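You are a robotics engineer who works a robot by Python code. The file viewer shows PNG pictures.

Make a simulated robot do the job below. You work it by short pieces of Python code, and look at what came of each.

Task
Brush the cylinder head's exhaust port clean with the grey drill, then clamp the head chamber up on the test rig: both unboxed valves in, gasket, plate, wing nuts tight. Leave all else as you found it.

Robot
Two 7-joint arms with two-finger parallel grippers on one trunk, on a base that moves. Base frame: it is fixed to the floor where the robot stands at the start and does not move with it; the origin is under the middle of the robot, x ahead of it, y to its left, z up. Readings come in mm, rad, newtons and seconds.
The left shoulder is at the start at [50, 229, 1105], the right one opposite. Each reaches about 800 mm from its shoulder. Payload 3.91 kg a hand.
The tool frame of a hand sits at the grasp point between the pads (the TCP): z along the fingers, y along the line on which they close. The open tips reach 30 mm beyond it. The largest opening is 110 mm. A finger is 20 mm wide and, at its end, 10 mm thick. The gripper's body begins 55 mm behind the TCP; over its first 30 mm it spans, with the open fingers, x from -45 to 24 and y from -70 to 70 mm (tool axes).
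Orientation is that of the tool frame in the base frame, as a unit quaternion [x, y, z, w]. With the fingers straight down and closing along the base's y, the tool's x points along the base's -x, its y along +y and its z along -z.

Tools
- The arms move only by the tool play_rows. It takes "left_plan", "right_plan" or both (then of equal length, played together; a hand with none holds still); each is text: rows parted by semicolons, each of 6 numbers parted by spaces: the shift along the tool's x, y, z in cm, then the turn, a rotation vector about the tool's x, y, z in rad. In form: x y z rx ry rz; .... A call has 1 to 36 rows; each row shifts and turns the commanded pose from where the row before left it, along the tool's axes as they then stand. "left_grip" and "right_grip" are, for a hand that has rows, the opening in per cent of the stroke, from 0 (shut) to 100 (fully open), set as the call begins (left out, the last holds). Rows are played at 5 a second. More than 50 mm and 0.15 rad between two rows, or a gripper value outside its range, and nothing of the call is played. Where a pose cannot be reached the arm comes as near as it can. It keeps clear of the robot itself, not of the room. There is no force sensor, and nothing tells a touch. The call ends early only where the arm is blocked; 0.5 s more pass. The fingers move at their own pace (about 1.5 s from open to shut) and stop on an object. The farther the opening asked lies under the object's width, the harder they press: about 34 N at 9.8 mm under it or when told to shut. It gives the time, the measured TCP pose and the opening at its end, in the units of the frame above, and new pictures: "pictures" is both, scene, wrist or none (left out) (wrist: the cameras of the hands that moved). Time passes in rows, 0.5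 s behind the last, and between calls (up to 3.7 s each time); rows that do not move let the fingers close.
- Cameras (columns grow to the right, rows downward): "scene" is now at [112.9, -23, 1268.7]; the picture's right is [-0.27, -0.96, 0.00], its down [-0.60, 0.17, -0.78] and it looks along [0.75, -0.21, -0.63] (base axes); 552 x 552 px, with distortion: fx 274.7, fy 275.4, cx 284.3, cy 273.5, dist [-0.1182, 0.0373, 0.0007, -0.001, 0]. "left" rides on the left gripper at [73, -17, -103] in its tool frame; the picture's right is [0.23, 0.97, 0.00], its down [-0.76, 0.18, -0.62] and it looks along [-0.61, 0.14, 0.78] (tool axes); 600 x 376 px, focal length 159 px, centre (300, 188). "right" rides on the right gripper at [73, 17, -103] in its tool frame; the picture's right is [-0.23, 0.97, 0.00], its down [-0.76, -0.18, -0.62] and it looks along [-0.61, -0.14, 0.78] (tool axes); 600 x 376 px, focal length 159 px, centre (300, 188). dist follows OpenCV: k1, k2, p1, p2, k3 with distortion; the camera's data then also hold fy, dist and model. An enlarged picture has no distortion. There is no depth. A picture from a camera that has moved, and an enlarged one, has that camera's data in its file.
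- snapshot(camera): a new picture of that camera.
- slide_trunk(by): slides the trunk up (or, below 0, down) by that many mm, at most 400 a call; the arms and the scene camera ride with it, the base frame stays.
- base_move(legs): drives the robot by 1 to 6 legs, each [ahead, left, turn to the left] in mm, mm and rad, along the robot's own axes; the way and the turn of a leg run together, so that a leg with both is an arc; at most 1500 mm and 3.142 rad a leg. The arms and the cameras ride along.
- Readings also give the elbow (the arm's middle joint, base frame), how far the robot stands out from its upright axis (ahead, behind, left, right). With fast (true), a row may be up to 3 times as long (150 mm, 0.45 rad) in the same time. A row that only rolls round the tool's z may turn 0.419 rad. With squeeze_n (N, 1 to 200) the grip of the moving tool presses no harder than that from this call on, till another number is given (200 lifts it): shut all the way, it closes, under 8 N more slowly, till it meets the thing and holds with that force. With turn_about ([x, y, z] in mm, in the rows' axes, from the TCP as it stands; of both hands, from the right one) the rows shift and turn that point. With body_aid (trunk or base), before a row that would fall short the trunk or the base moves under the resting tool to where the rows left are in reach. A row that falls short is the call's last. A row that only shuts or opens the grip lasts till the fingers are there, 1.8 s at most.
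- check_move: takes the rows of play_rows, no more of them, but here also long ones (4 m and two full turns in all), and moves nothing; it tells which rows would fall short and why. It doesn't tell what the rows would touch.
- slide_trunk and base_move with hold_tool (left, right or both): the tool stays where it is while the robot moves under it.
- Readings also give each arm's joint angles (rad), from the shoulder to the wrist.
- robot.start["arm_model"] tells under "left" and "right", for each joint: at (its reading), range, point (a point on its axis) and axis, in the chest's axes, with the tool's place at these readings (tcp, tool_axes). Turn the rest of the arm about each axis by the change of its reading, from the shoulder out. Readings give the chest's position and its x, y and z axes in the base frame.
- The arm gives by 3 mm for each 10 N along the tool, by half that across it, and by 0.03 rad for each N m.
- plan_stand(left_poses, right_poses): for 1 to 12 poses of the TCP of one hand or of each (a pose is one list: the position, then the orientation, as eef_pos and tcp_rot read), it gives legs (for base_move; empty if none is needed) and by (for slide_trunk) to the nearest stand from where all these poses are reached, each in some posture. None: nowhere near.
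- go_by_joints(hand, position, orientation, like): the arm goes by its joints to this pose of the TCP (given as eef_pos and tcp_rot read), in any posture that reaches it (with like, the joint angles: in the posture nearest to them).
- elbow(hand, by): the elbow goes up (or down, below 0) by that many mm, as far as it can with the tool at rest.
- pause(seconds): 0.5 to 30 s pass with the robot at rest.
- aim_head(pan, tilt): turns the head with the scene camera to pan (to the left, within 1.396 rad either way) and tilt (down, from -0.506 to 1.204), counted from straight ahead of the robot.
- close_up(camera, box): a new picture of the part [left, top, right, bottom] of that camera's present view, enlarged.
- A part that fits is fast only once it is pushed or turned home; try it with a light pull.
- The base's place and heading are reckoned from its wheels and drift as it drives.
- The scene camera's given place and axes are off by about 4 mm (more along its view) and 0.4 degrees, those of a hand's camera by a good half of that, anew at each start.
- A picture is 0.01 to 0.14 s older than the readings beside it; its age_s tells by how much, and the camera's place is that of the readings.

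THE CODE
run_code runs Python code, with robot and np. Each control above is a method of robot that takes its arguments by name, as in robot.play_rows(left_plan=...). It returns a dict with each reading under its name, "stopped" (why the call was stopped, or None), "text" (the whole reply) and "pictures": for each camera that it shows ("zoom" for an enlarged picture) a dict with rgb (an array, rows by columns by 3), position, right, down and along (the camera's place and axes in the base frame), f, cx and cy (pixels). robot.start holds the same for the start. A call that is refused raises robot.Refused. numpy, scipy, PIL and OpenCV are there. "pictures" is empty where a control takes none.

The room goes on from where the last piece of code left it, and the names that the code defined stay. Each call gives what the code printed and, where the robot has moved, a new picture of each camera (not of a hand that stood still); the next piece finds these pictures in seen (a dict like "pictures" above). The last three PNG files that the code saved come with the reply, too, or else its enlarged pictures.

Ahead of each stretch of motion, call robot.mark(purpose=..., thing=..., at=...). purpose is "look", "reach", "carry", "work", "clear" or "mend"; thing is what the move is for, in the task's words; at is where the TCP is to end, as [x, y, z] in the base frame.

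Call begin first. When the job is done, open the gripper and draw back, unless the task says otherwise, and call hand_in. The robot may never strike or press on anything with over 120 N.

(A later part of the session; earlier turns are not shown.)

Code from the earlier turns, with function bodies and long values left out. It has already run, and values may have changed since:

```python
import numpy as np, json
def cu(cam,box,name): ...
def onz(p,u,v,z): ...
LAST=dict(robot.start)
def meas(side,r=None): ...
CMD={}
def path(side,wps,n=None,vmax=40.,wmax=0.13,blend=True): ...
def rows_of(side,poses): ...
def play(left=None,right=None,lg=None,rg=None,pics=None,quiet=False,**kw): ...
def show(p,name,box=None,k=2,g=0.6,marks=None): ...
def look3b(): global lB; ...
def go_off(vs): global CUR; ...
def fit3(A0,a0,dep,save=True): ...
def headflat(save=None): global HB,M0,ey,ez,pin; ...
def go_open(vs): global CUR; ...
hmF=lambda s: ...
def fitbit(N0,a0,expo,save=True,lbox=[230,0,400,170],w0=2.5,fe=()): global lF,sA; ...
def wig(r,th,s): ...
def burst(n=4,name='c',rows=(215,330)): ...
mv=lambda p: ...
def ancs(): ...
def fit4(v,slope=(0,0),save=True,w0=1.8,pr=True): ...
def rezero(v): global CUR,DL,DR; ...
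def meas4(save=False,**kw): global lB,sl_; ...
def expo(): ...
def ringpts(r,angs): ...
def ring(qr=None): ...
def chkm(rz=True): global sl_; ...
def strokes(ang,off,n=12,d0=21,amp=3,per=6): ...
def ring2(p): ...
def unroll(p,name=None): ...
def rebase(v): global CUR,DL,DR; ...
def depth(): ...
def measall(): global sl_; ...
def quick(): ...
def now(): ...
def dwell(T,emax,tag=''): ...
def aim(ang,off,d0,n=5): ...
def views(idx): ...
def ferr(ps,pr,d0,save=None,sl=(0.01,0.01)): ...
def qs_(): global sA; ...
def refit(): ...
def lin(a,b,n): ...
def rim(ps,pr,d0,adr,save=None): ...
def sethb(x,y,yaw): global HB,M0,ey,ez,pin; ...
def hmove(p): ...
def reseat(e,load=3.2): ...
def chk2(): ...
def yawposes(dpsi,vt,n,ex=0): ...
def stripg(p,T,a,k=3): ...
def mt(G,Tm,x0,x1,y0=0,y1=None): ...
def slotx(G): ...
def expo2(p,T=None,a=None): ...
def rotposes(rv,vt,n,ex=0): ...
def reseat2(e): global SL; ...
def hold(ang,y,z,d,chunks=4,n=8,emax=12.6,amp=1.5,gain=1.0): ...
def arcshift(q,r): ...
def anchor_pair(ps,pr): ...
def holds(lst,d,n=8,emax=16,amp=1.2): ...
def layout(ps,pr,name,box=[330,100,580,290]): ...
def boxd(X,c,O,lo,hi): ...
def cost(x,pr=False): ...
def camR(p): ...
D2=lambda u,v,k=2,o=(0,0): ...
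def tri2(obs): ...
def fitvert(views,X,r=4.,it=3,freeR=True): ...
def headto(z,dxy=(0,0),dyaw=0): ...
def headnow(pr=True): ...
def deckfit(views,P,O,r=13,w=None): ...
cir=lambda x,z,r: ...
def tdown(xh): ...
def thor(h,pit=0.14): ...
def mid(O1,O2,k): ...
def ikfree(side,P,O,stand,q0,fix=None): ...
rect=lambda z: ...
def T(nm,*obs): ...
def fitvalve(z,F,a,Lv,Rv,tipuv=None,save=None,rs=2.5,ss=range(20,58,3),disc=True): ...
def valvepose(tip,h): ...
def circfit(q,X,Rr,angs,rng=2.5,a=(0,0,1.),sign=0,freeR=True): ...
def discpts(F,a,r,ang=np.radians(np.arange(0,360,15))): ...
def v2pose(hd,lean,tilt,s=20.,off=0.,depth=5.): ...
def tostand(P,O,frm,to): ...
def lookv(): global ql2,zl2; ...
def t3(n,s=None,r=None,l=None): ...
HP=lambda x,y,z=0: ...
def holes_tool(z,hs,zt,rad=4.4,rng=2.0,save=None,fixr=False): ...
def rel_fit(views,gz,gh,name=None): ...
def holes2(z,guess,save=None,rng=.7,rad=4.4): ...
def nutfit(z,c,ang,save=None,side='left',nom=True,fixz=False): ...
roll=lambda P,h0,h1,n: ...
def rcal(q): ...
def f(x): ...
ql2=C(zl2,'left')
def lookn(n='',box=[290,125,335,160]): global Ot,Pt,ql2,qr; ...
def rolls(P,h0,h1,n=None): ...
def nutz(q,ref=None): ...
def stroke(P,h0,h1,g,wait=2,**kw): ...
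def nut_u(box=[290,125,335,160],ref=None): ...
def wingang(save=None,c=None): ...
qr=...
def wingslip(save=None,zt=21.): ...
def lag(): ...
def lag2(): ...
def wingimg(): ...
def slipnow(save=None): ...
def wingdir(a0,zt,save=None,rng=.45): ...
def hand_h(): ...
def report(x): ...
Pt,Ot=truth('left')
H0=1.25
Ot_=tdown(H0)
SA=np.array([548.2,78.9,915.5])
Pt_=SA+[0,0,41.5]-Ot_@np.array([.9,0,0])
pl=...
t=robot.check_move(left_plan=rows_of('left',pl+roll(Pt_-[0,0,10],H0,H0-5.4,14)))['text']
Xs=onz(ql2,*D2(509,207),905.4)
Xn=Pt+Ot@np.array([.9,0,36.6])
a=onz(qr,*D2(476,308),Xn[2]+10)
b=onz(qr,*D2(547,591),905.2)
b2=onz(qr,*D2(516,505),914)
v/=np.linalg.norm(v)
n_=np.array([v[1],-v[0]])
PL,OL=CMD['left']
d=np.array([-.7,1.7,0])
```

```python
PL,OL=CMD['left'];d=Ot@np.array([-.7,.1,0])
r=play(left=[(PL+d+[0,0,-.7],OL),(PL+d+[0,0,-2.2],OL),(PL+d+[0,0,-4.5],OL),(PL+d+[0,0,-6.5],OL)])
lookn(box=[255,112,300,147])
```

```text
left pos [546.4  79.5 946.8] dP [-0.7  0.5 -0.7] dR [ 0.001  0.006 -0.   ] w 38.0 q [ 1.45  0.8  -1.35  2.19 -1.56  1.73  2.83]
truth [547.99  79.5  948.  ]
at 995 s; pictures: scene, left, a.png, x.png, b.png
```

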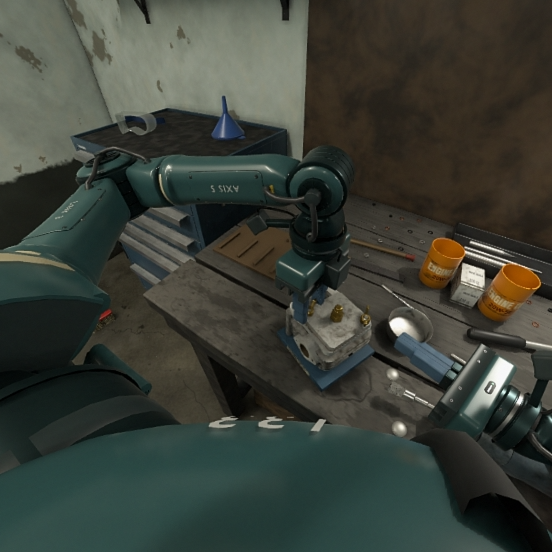

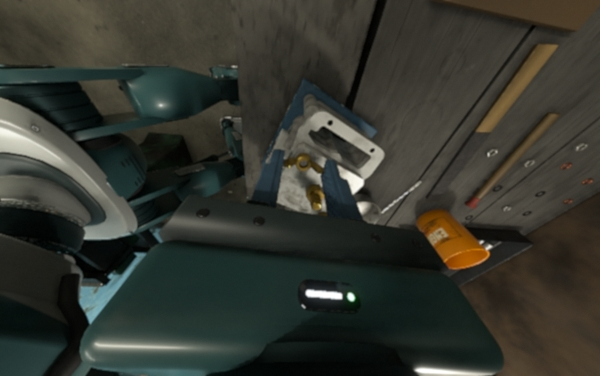

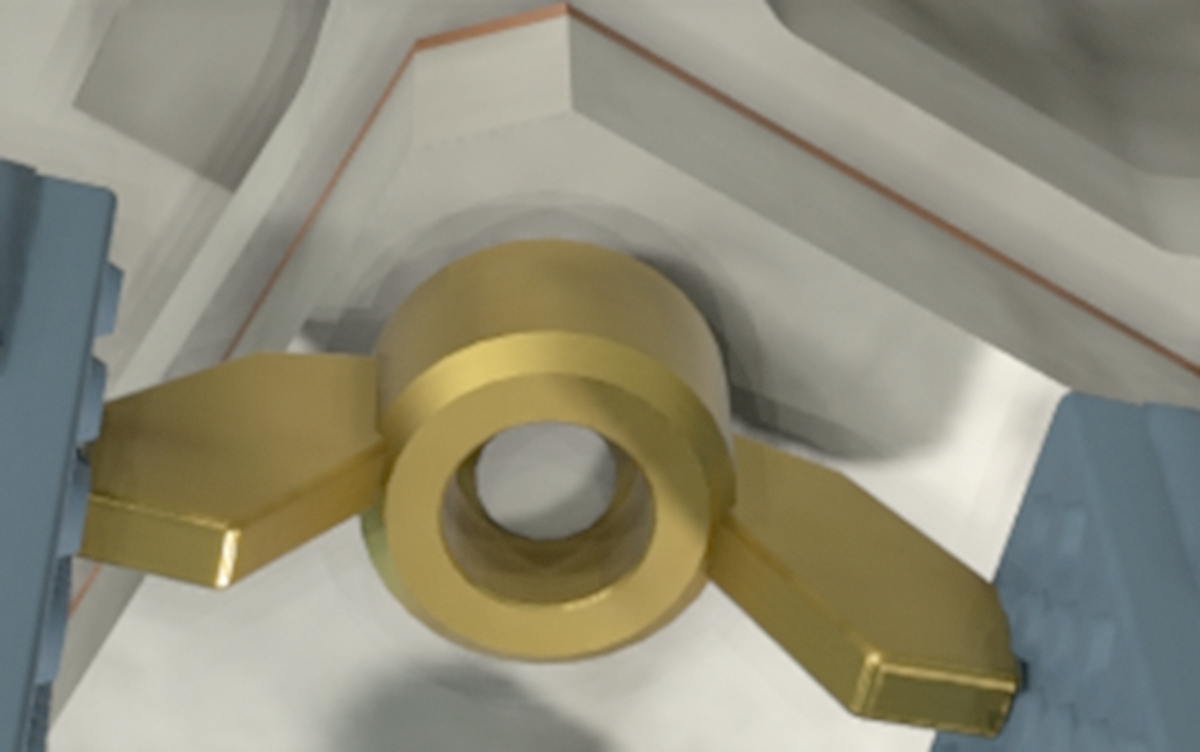

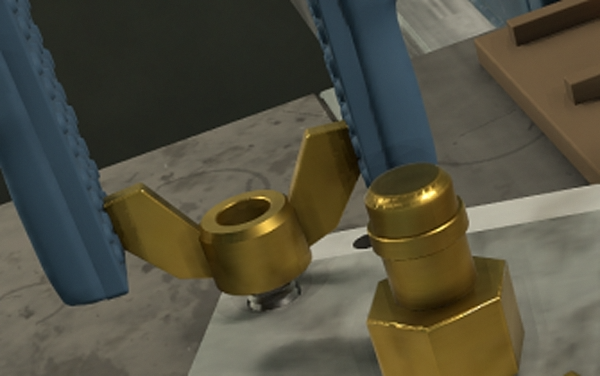

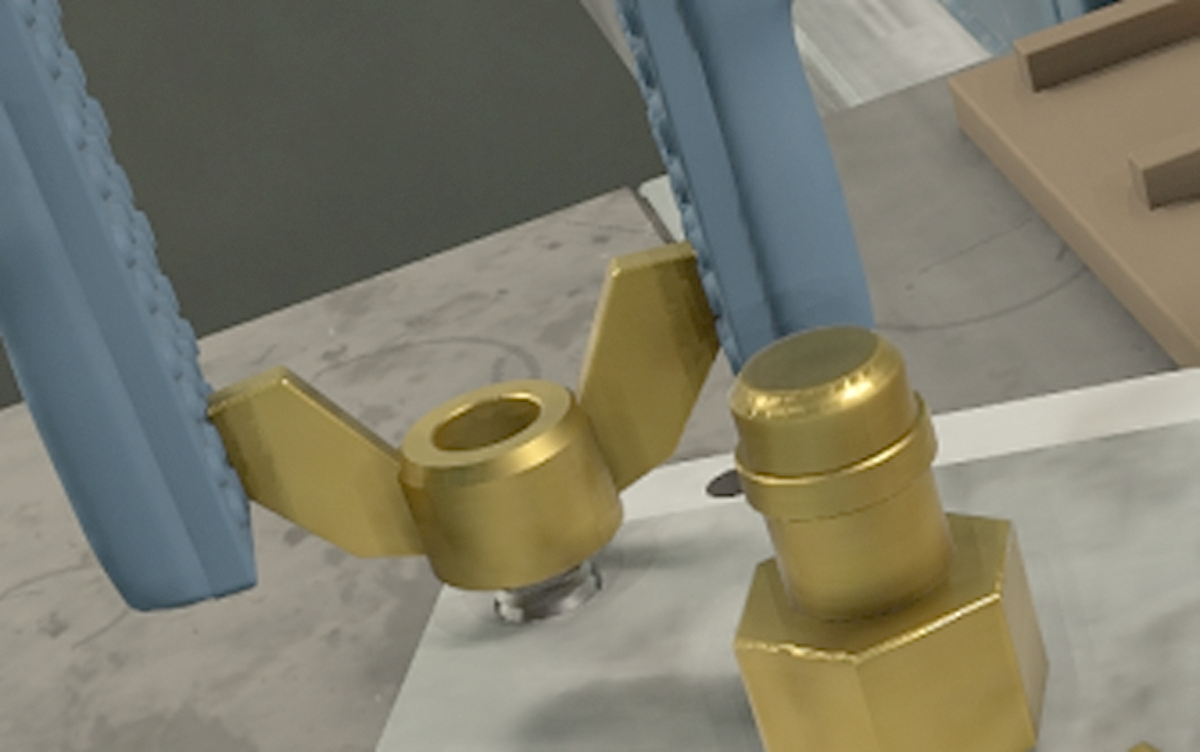

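```python
robot.mark(purpose='work',thing='second wing nut',at=[548.,79.5,942.])
PS=np.array([547.5,79.7,945.3]);HE=H0-5.4
r=play(left=[(PS,tdown(H0))]+rolls(PS,H0,HE))
lookn(box=[255,112,300,147])
```

```text
left pos [547.7  79.6 946.3] dP [ 0.2 -0.1  1. ] dR [-0.007 -0.001 -0.002] w 38.0 q [ 1.46  0.8  -1.35  2.19 -1.56  1.72 -2.58]
truth [548.11  79.2  945.92]
at 999 s; pictures: scene, left, a.png, x.png, b.png
```

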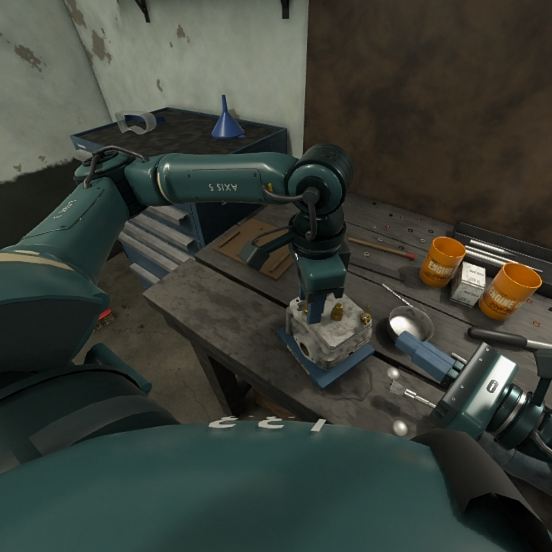

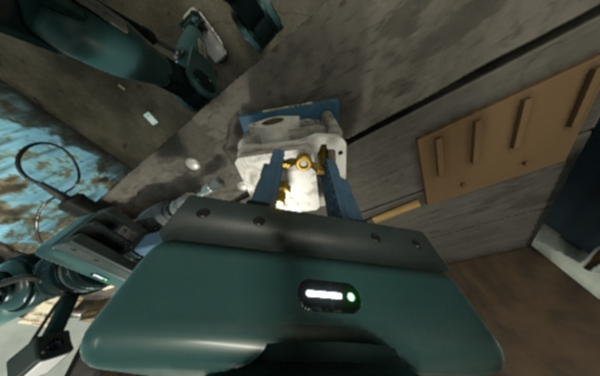

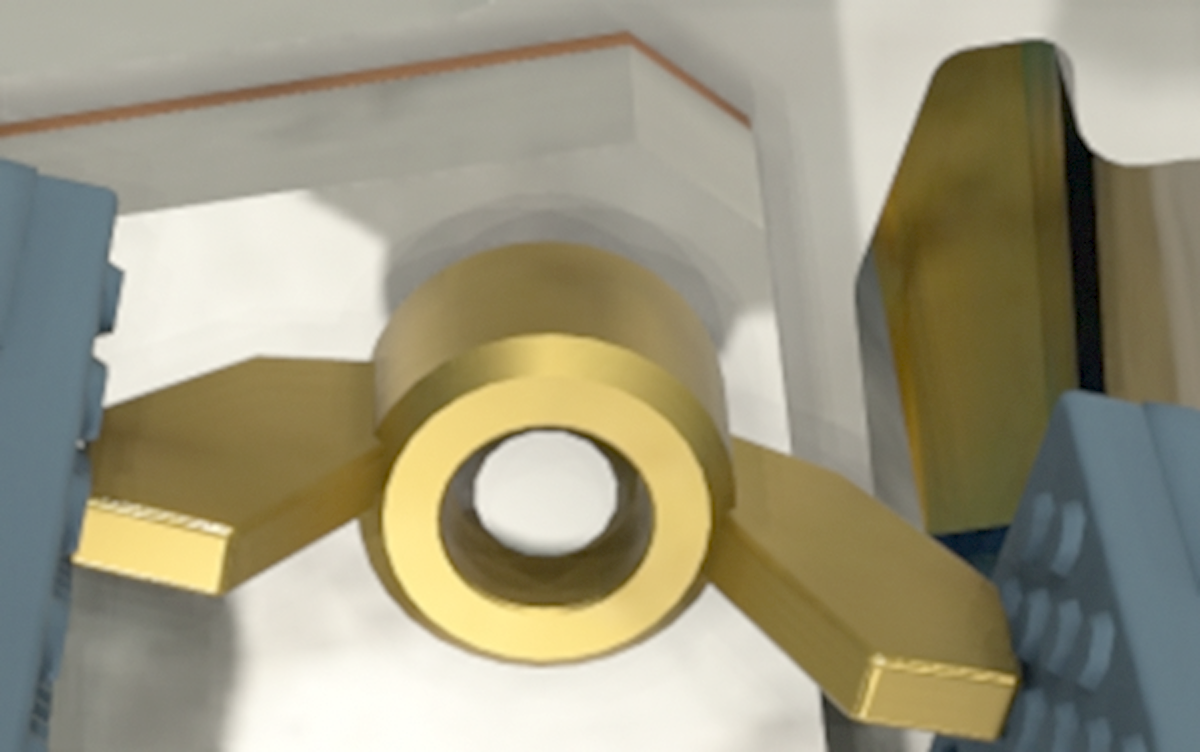

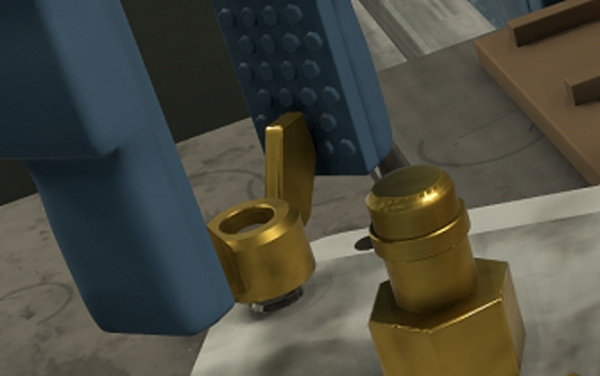

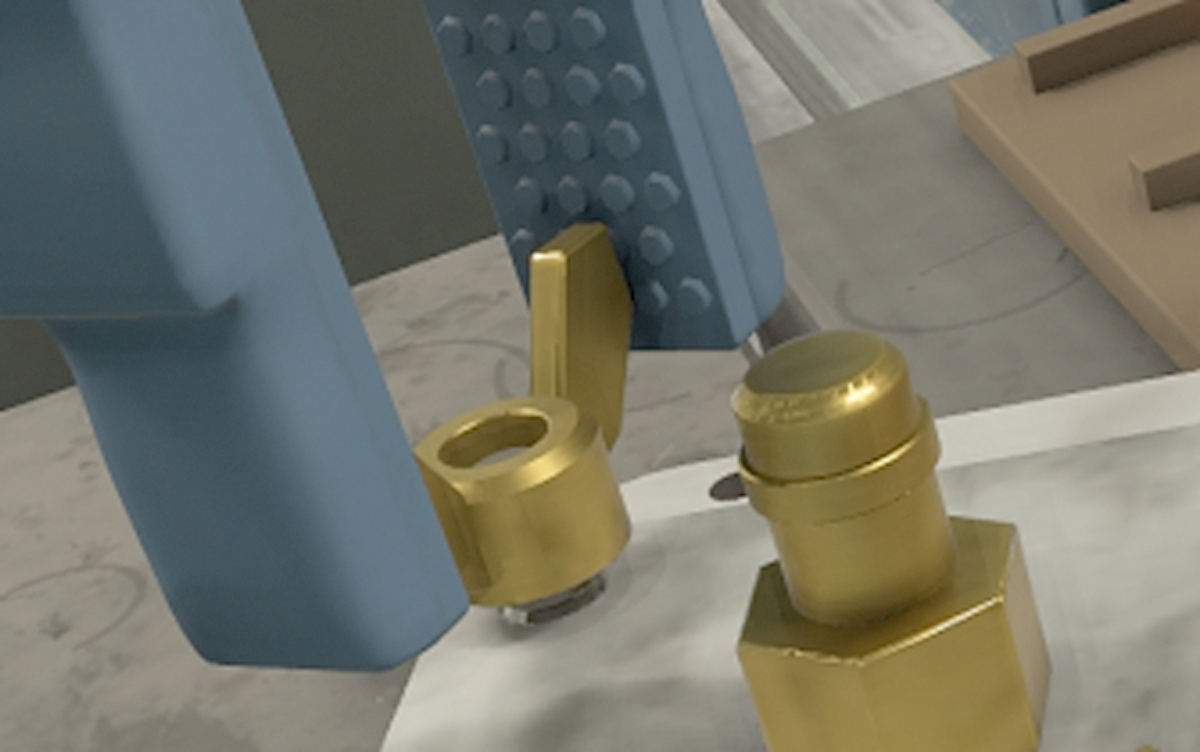

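```python
PS=np.array([547.6,79.6,945.8])
for k in range(6):
    PS=PS-[0,0,.2]
    r=stroke(PS,HE,HE+np.pi,41,squeeze_n=200,quiet=True)
    s=slipnow();dp=(meas('left')[0]-PS).round(1)
    if not abs(s[0])<.15 or r.get('stopped'): print('check',s);break
    r=stroke(PS,HE+np.pi,HE,29,wait=3,quiet=True)
    s2=slipnow();print(k,dp,(meas('left')[0]-PS).round(1),'lag %.4f'%lag(),LAST['left_gripper_width'],s,s2)
    if lag()>.012 or r.get('stopped'): break
lookn(box=[255,112,300,147])
```

```text
0 [ 0.8 -0.3 -0.3] [-0.4 -0.2 -1.1] lag -0.0021 37.9 (np.float64(0.02542372881355923), [[1.1, 1.19], [0.35, 1.54]]) (np.float64(0.001694915254237282), [[-0.0, 1.37], [-0.05, 1.38]])
1 [ 0.6  1.  -1.2] [ 0.2 -0.2 -0.3] lag -0.0066 37.9 (np.float64(0.011864406779660976), [[1.0, 1.36], [0.65, 1.68]]) (np.float64(-0.003389830508474564), [[0.75, 1.41], [0.85, 1.37]])
2 [ 1.4  0.  -0.9] [ 0.3  0.  -0.5] lag -0.0021 38.0 (np.float64(0.013559322033898256), [[1.2, 1.3], [0.8, 1.49]]) (np.float64(-0.005084745762711847), [[-0.1, 1.4], [0.05, 1.36]])
3 [-0.4 -0.6  0. ] [ 0.6  0.2 -1.9] lag 0.0024 38.1 (np.float64(0.003389830508474564), [[0.6, 1.45], [0.5, 1.58]]) (np.float64(-0.006779661016949128), [[0.25, 1.4], [0.45, 1.36]])
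4 [ 1.  -1.   0.5] [ 0.5 -0.3  0.3] lag 0.0006 37.9 (np.float64(-0.003389830508474564), [[0.85, 1.62], [0.95, 1.51]]) (np.float64(-0.005084745762711847), [[0.7, 1.4], [0.85, 1.33]])
5 [1.1 0.6 0.4] [ 0.2 -1.4 -1.7] lag -0.0021 38.0 (np.float64(-0.003389830508474564), [[1.3, 1.61], [1.4, 1.39]]) (np.float64(-0.006779661016949128), [[1.15, 1.34], [1.35, 1.3]])
truth [547.   79.8 944.7]
at 1036 s; pictures: scene, a.png, x.png, b.png
```

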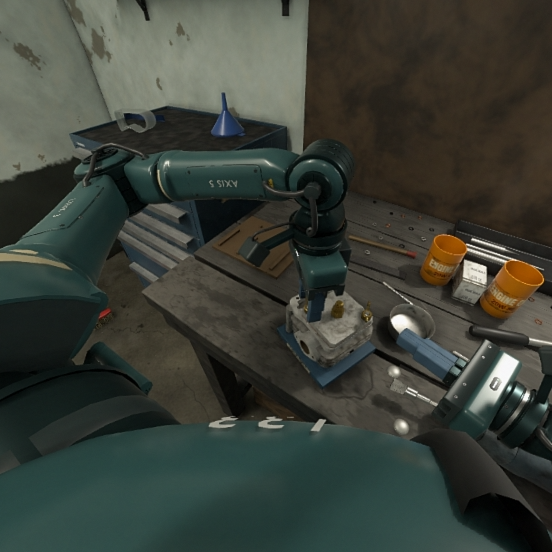

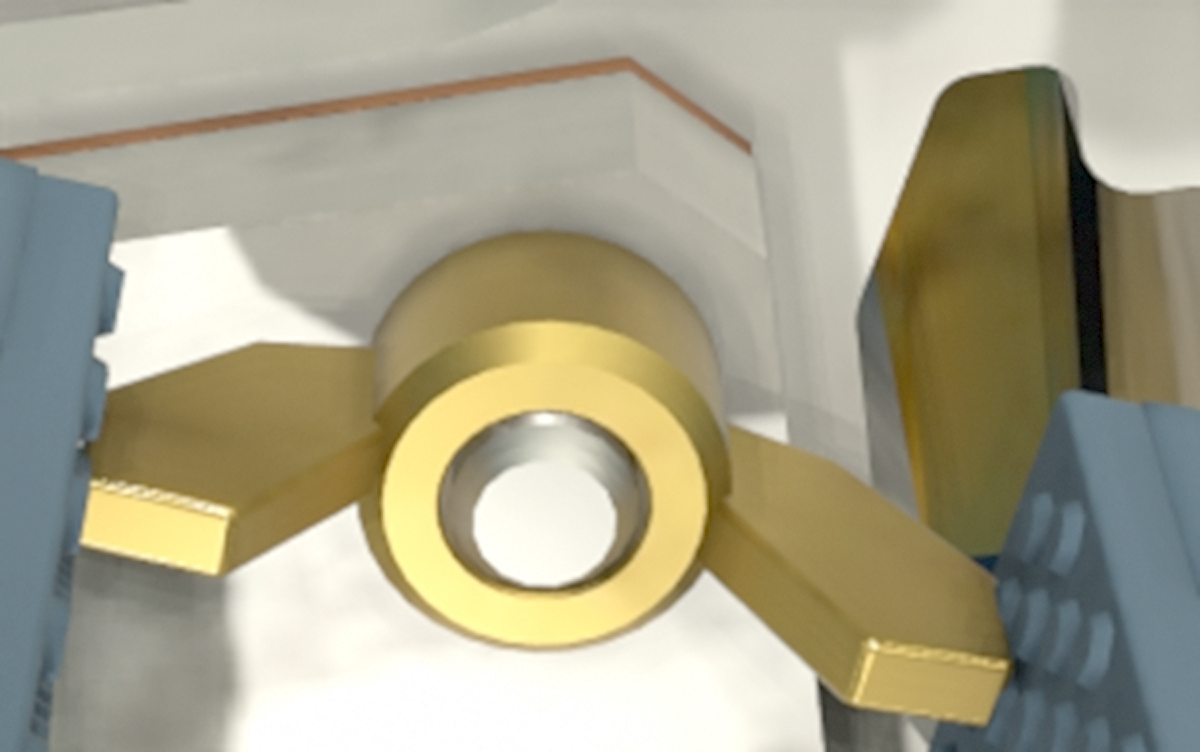

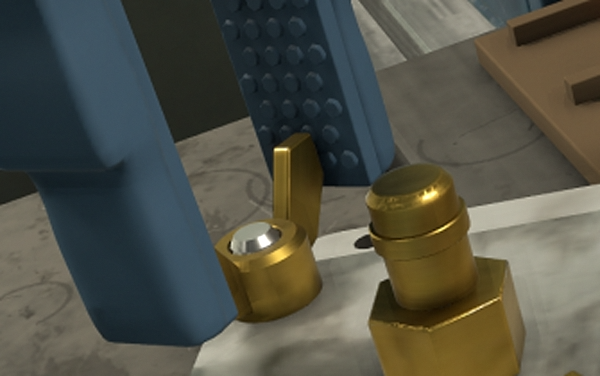

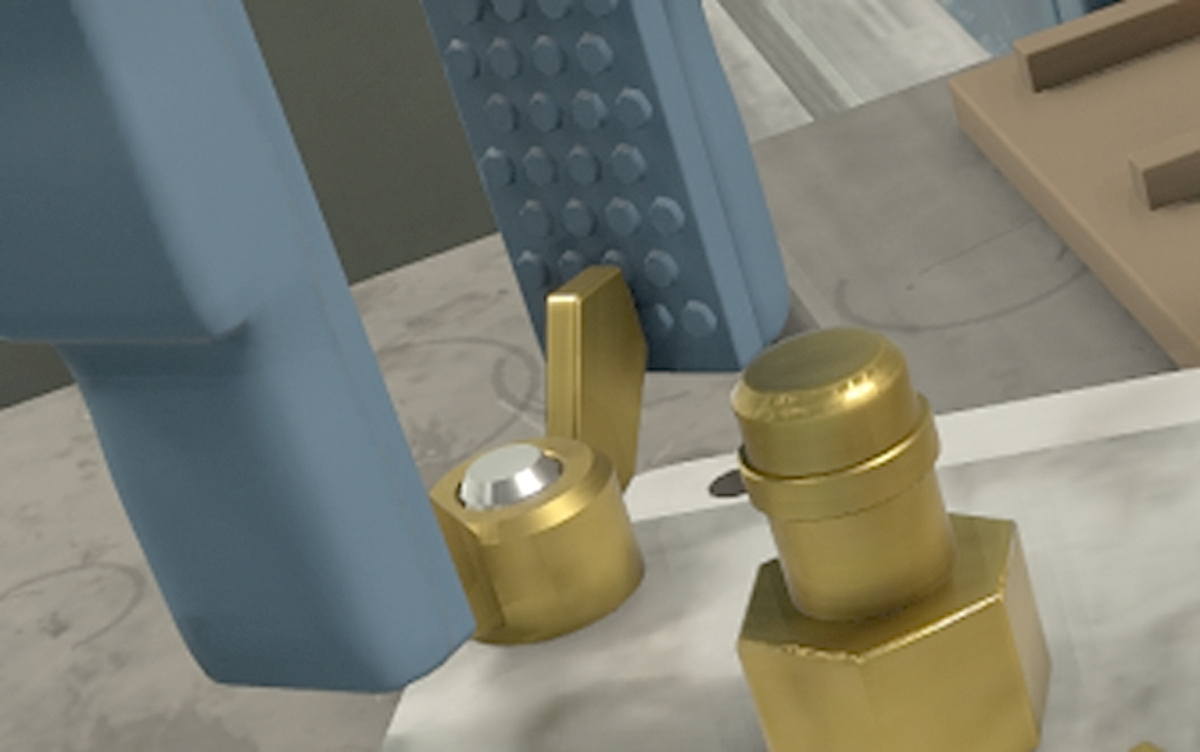

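```python
h=HE+np.pi/2+np.pi-.25
r=stroke(PS,HE,h,41)
PD=PS-[0,0,5.3];O_=tdown(h)
r=play(left=[(PS,O_),(PS,O_),(PS-[0,0,2.7],O_),(PD,O_)],lg=17)
x=wingdir(-.25,16.3,'a');report(x)
if abs(x[0]+.25)<.15 and np.hypot(*x[1:])<2.5:
    r=play(left=[(PD,tdown(h))]+rolls(PD,h,h-2.3),lg=0,quiet=True);h-=2.3
    x=wingdir(-.4,16.4,'b',.3);report(x)
```

```text
left pos [546.7  79.7 944. ] dP [-0.9  0.1 -0.6] dR [-0.007  0.003  0.007] w 45.0 q [ 1.49  0.81 -1.38  2.19 -1.54  1.7   1.89]
left pos [547.6  79.6 937.5] dP [ 0.   0.  -1.8] dR [0.003 0.009 0.003] w 19.0 q [ 1.48  0.8  -1.39  2.19 -1.55  1.7   1.89]
h 0.31 lag 0.0028 0.0036 w 19.0 rel [-0.33 -1.19 -0.89] wing heading 0.649 None
h -1.99 lag 0.0082 0.0101 w 15.1 rel [-0.53 -0.62  0.36] wing heading -1.450 None
at 1043 s; pictures: scene, left, a.png, x.png, b.png
```

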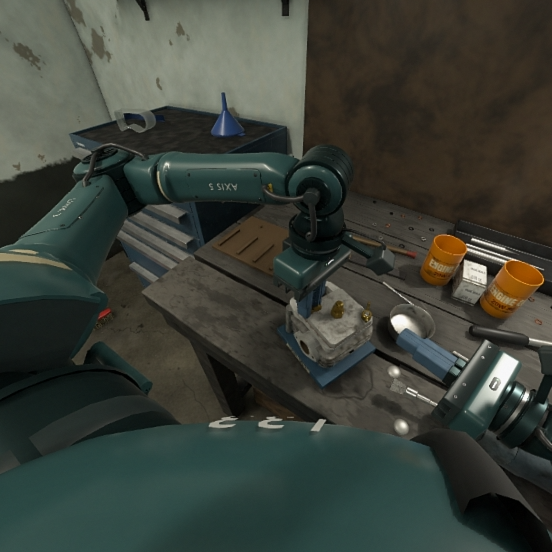

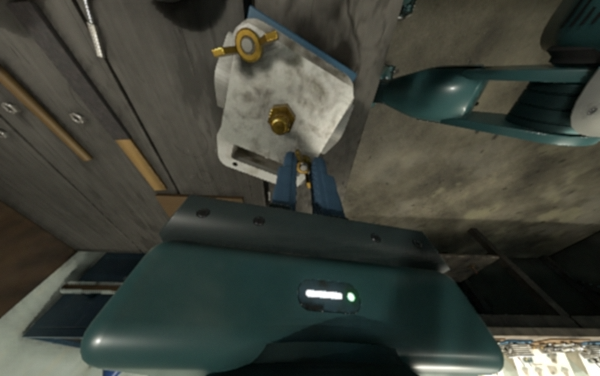

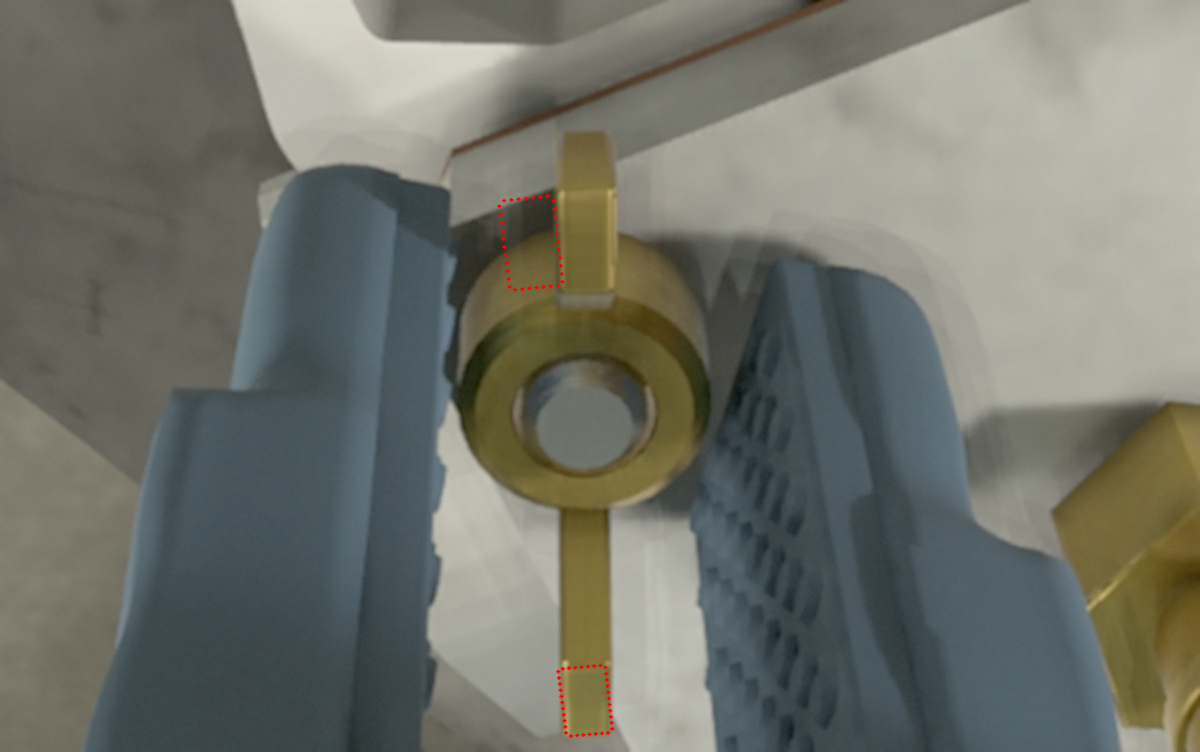

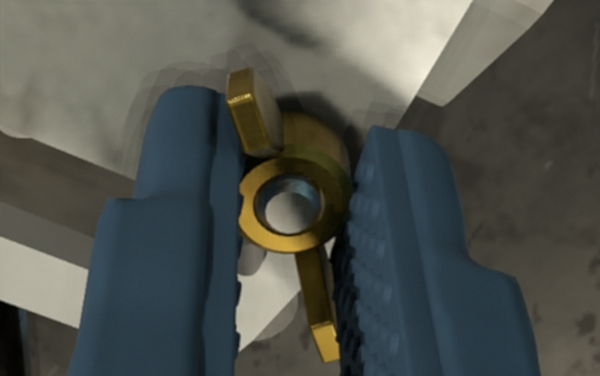

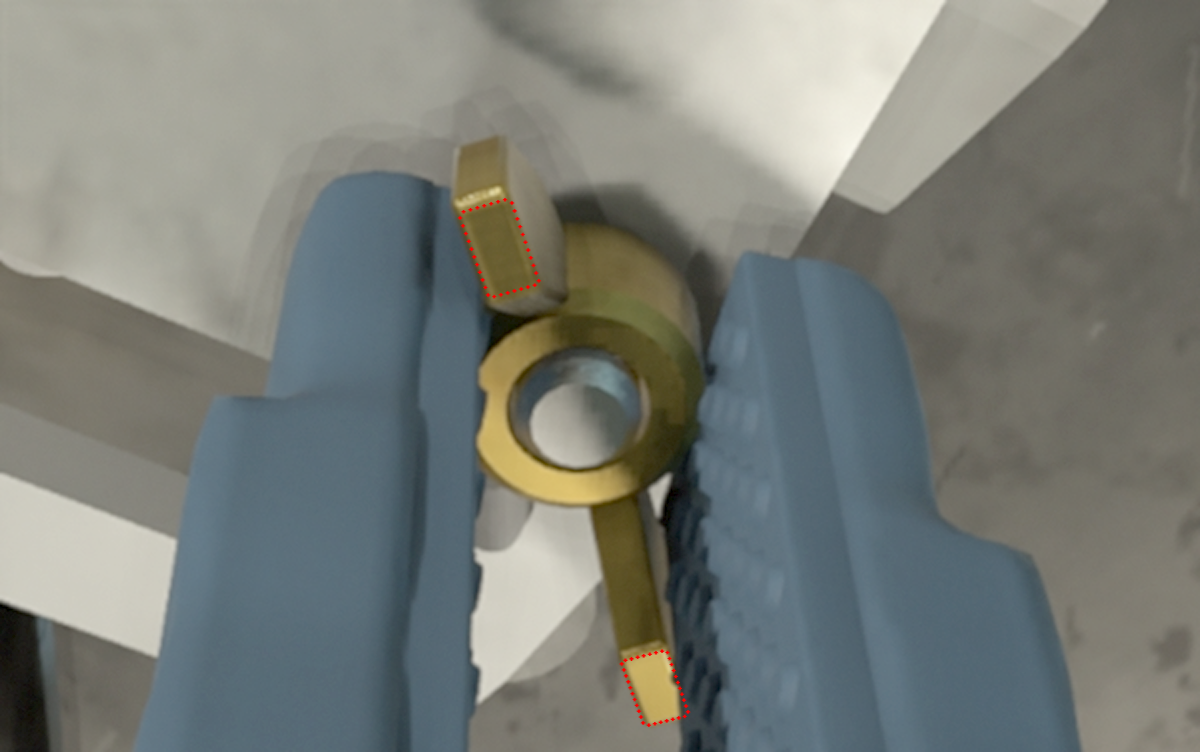

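```python
for i,st in enumerate((.55,.3,.17,.17,.17,.17,.17,.17)):
    r=play(left=rolls(PD,h,h-st,n=2 if st>.2 else 1),quiet=True);h-=st
    x=wingdir(-.58,16.3,'b',.14);report(x)
    if lag()>.035 or r.get('stopped') or LAST['left_gripper_width']>16.5: break
zr=cu('right',[250,110,335,163],'x');show(zr,'c',None,2,.6)
```

```text
h -2.54 lag 0.0161 0.0143 w 15.2 rel [-0.55 -0.57  0.  ] wing heading -1.976 None
h -2.84 lag 0.0112 0.0102 w 15.2 rel [-0.56 -0.56  0.3 ] wing heading -2.263 None
h -3.01 lag 0.0281 0.0286 w 15.2 rel [-0.64  0.12  1.22] wing heading -2.343 None
h -3.18 lag 0.0480 0.0504 w 18.9 rel [-0.7   0.37 -0.43] wing heading -2.431 None
at 1046 s; pictures: scene, left, b.png, x.png, c.png
```

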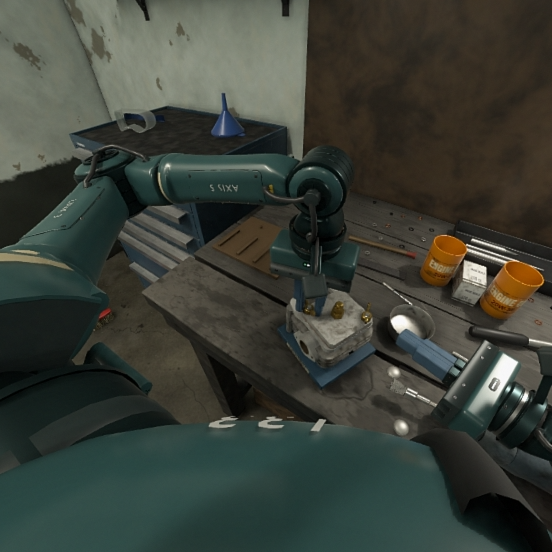

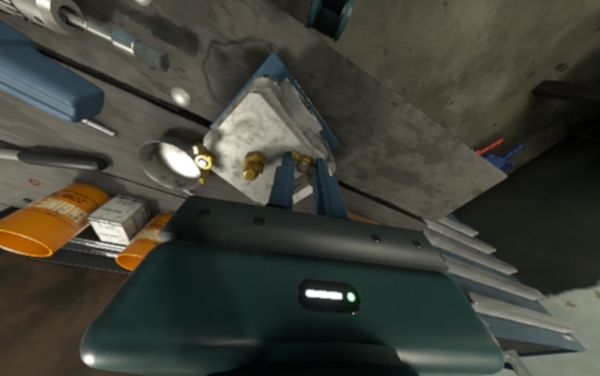

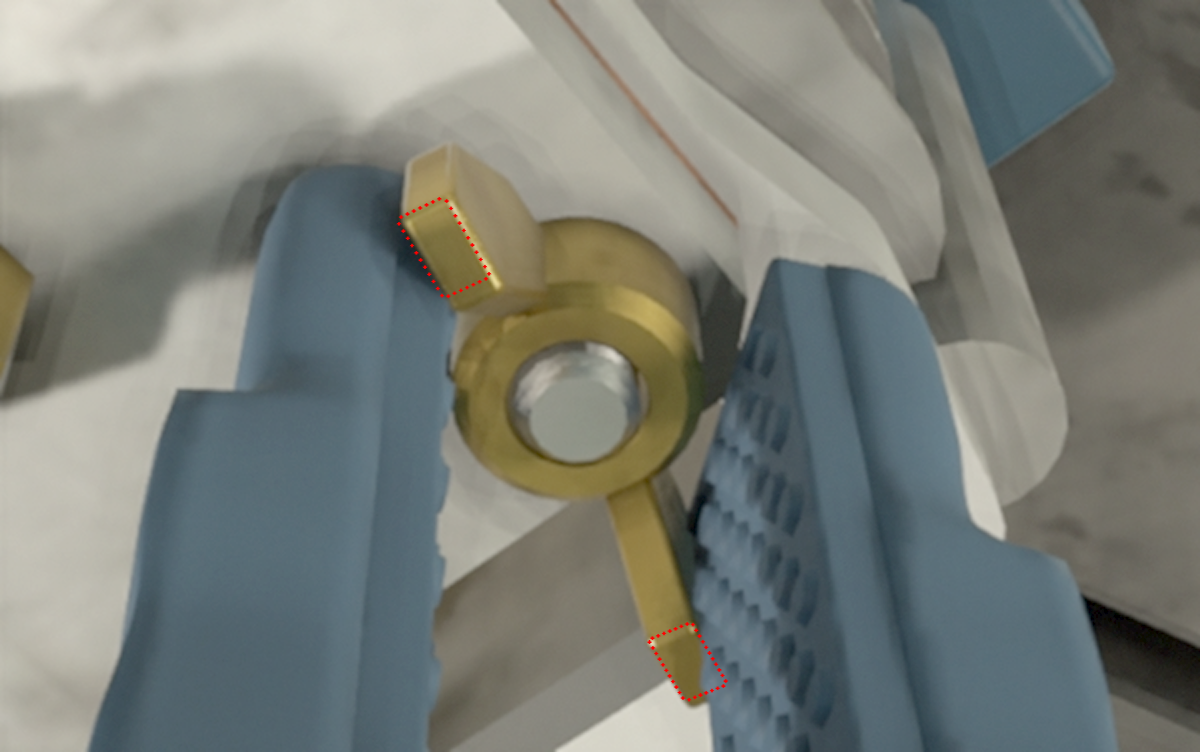

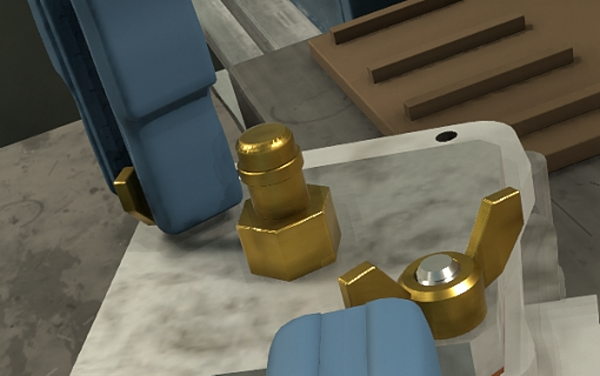

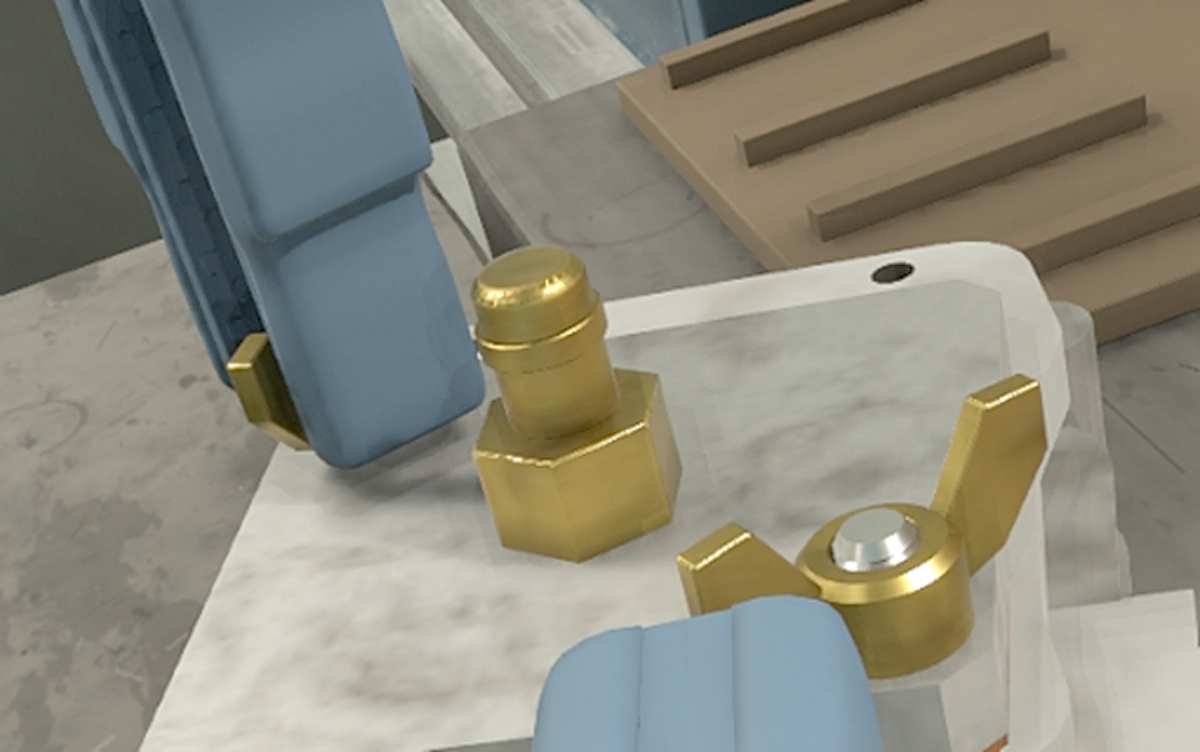

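```python
PL,OL=CMD['left'];h1=h+.07
Pend=np.array([500,190,1030.])
robot.mark(purpose='clear',thing='second wing nut',at=[float(x) for x in Pend])
p1=[(PL,tdown(h1)),(PL+[0,0,4],tdown(h1)),(PL+[0,0,16],tdown(h1)),(PL+[0,0,34],tdown(h1+.04)),(PL+[-3,8,54],tdown(h1+.14))]
r=play(left=p1,lg=32)
zr=cu('right',[250,112,335,165],'x');show(zr,'a',None,2,.6)
zs=cu('scene',[280,280,390,390],'x');show(zs,'b',None,2,.6)
```

```text
left pos [546.5  87.4 993.7] dP [ 1.9 -0.2  0.4] dR [-0.002 -0.    -0.006] w 35.4 q [ 1.56  0.81 -1.28  2.18 -1.41  1.8  -1.4 ]
at 1048 s; pictures: scene, left, a.png, x.png, b.png
```

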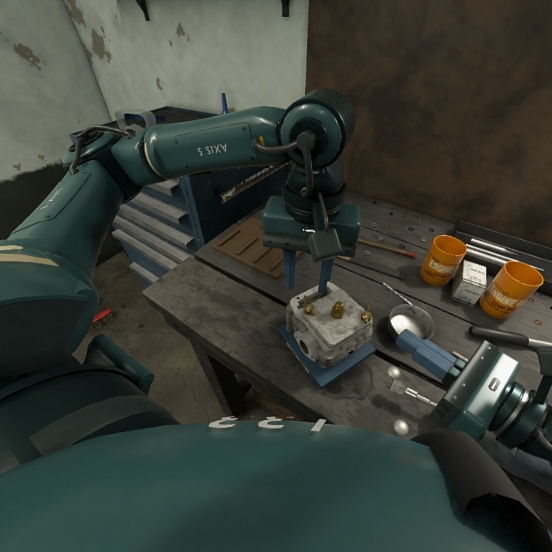

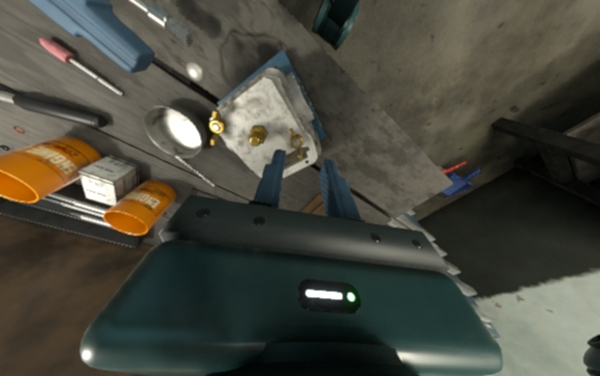

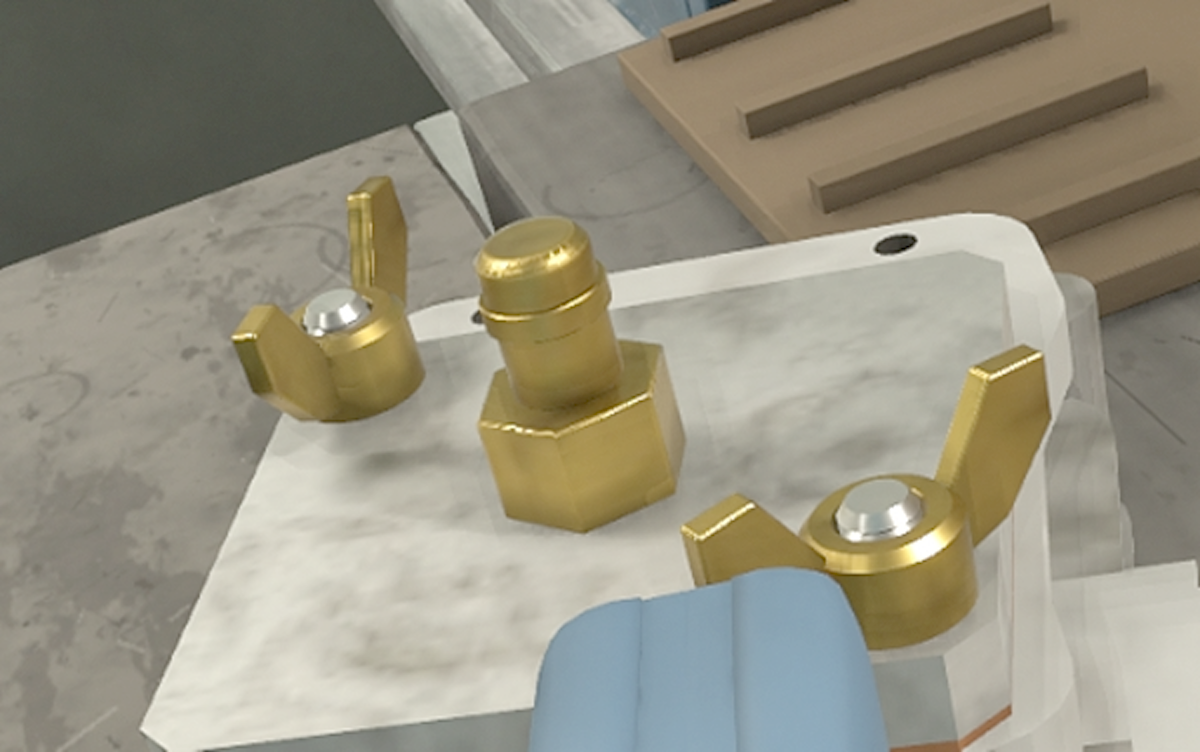

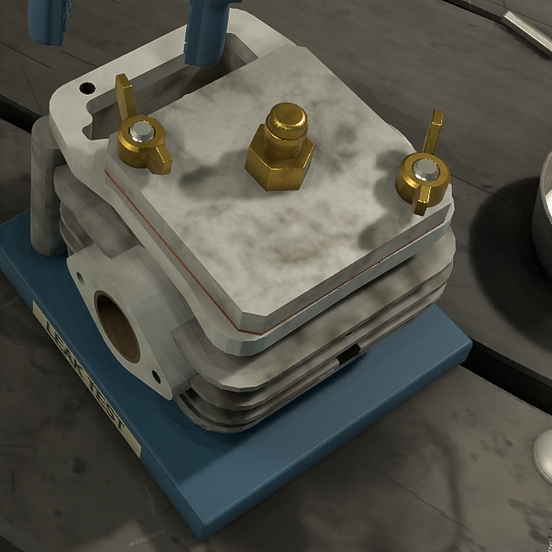

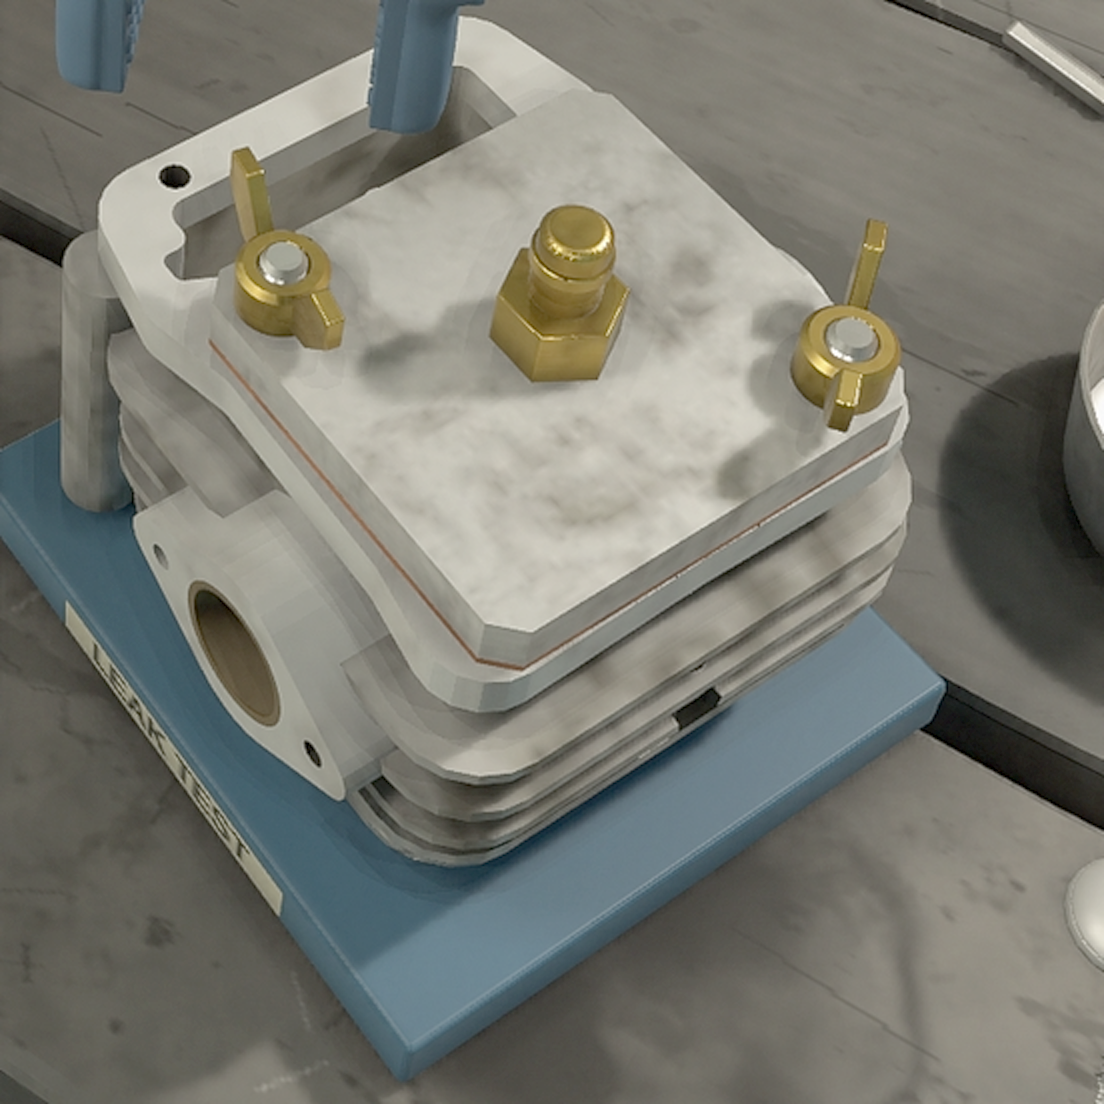

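```python
PL,OL=CMD['left'];P0,O0=CMD['right']
pl=path('left',[(np.array([545,270,1040.]),tdown(-2.4))],n=8)
pr=path('right',[(P0+[0,-20,45],O0),(np.array([560,-170,1050.]),thor(.6,.15))],n=8)
t=robot.check_move(left_plan=rows_of('left',pl),right_plan=rows_of('right',pr))['text'];print(t)
if 'every' in t:
    robot.mark(purpose='clear',thing='test rig',at=[545.,270.,1040.])
    r=play(left=pl,right=pr,lg=100,rg=100)
    print(LAST['right_elbow'],LAST['left_elbow'])
p0=robot.start['pictures']['scene'];show(p0,'a',None,2,.7)
```

```text
every row is in reach
left pos [ 548.1  268.9 1041.5] dP [ 3.1 -1.1  1.5] dR [ 0.003  0.008 -0.001] w 109.9 q [ 1.56  1.41 -1.11  2.2  -1.29  1.94 -1.36]
right pos [ 558.9 -170.4 1051. ] dP [-1.1 -0.4  1. ] dR [-0.001  0.004 -0.003] w 110.3 q [ 2.03  1.11 -2.22  2.49 -0.26 -0.54 -1.25]
[267.0, -524.5, 1170.9] [390.2, 497.4, 1122.4]
at 1051 s; pictures: scene, right, left, a.png
```

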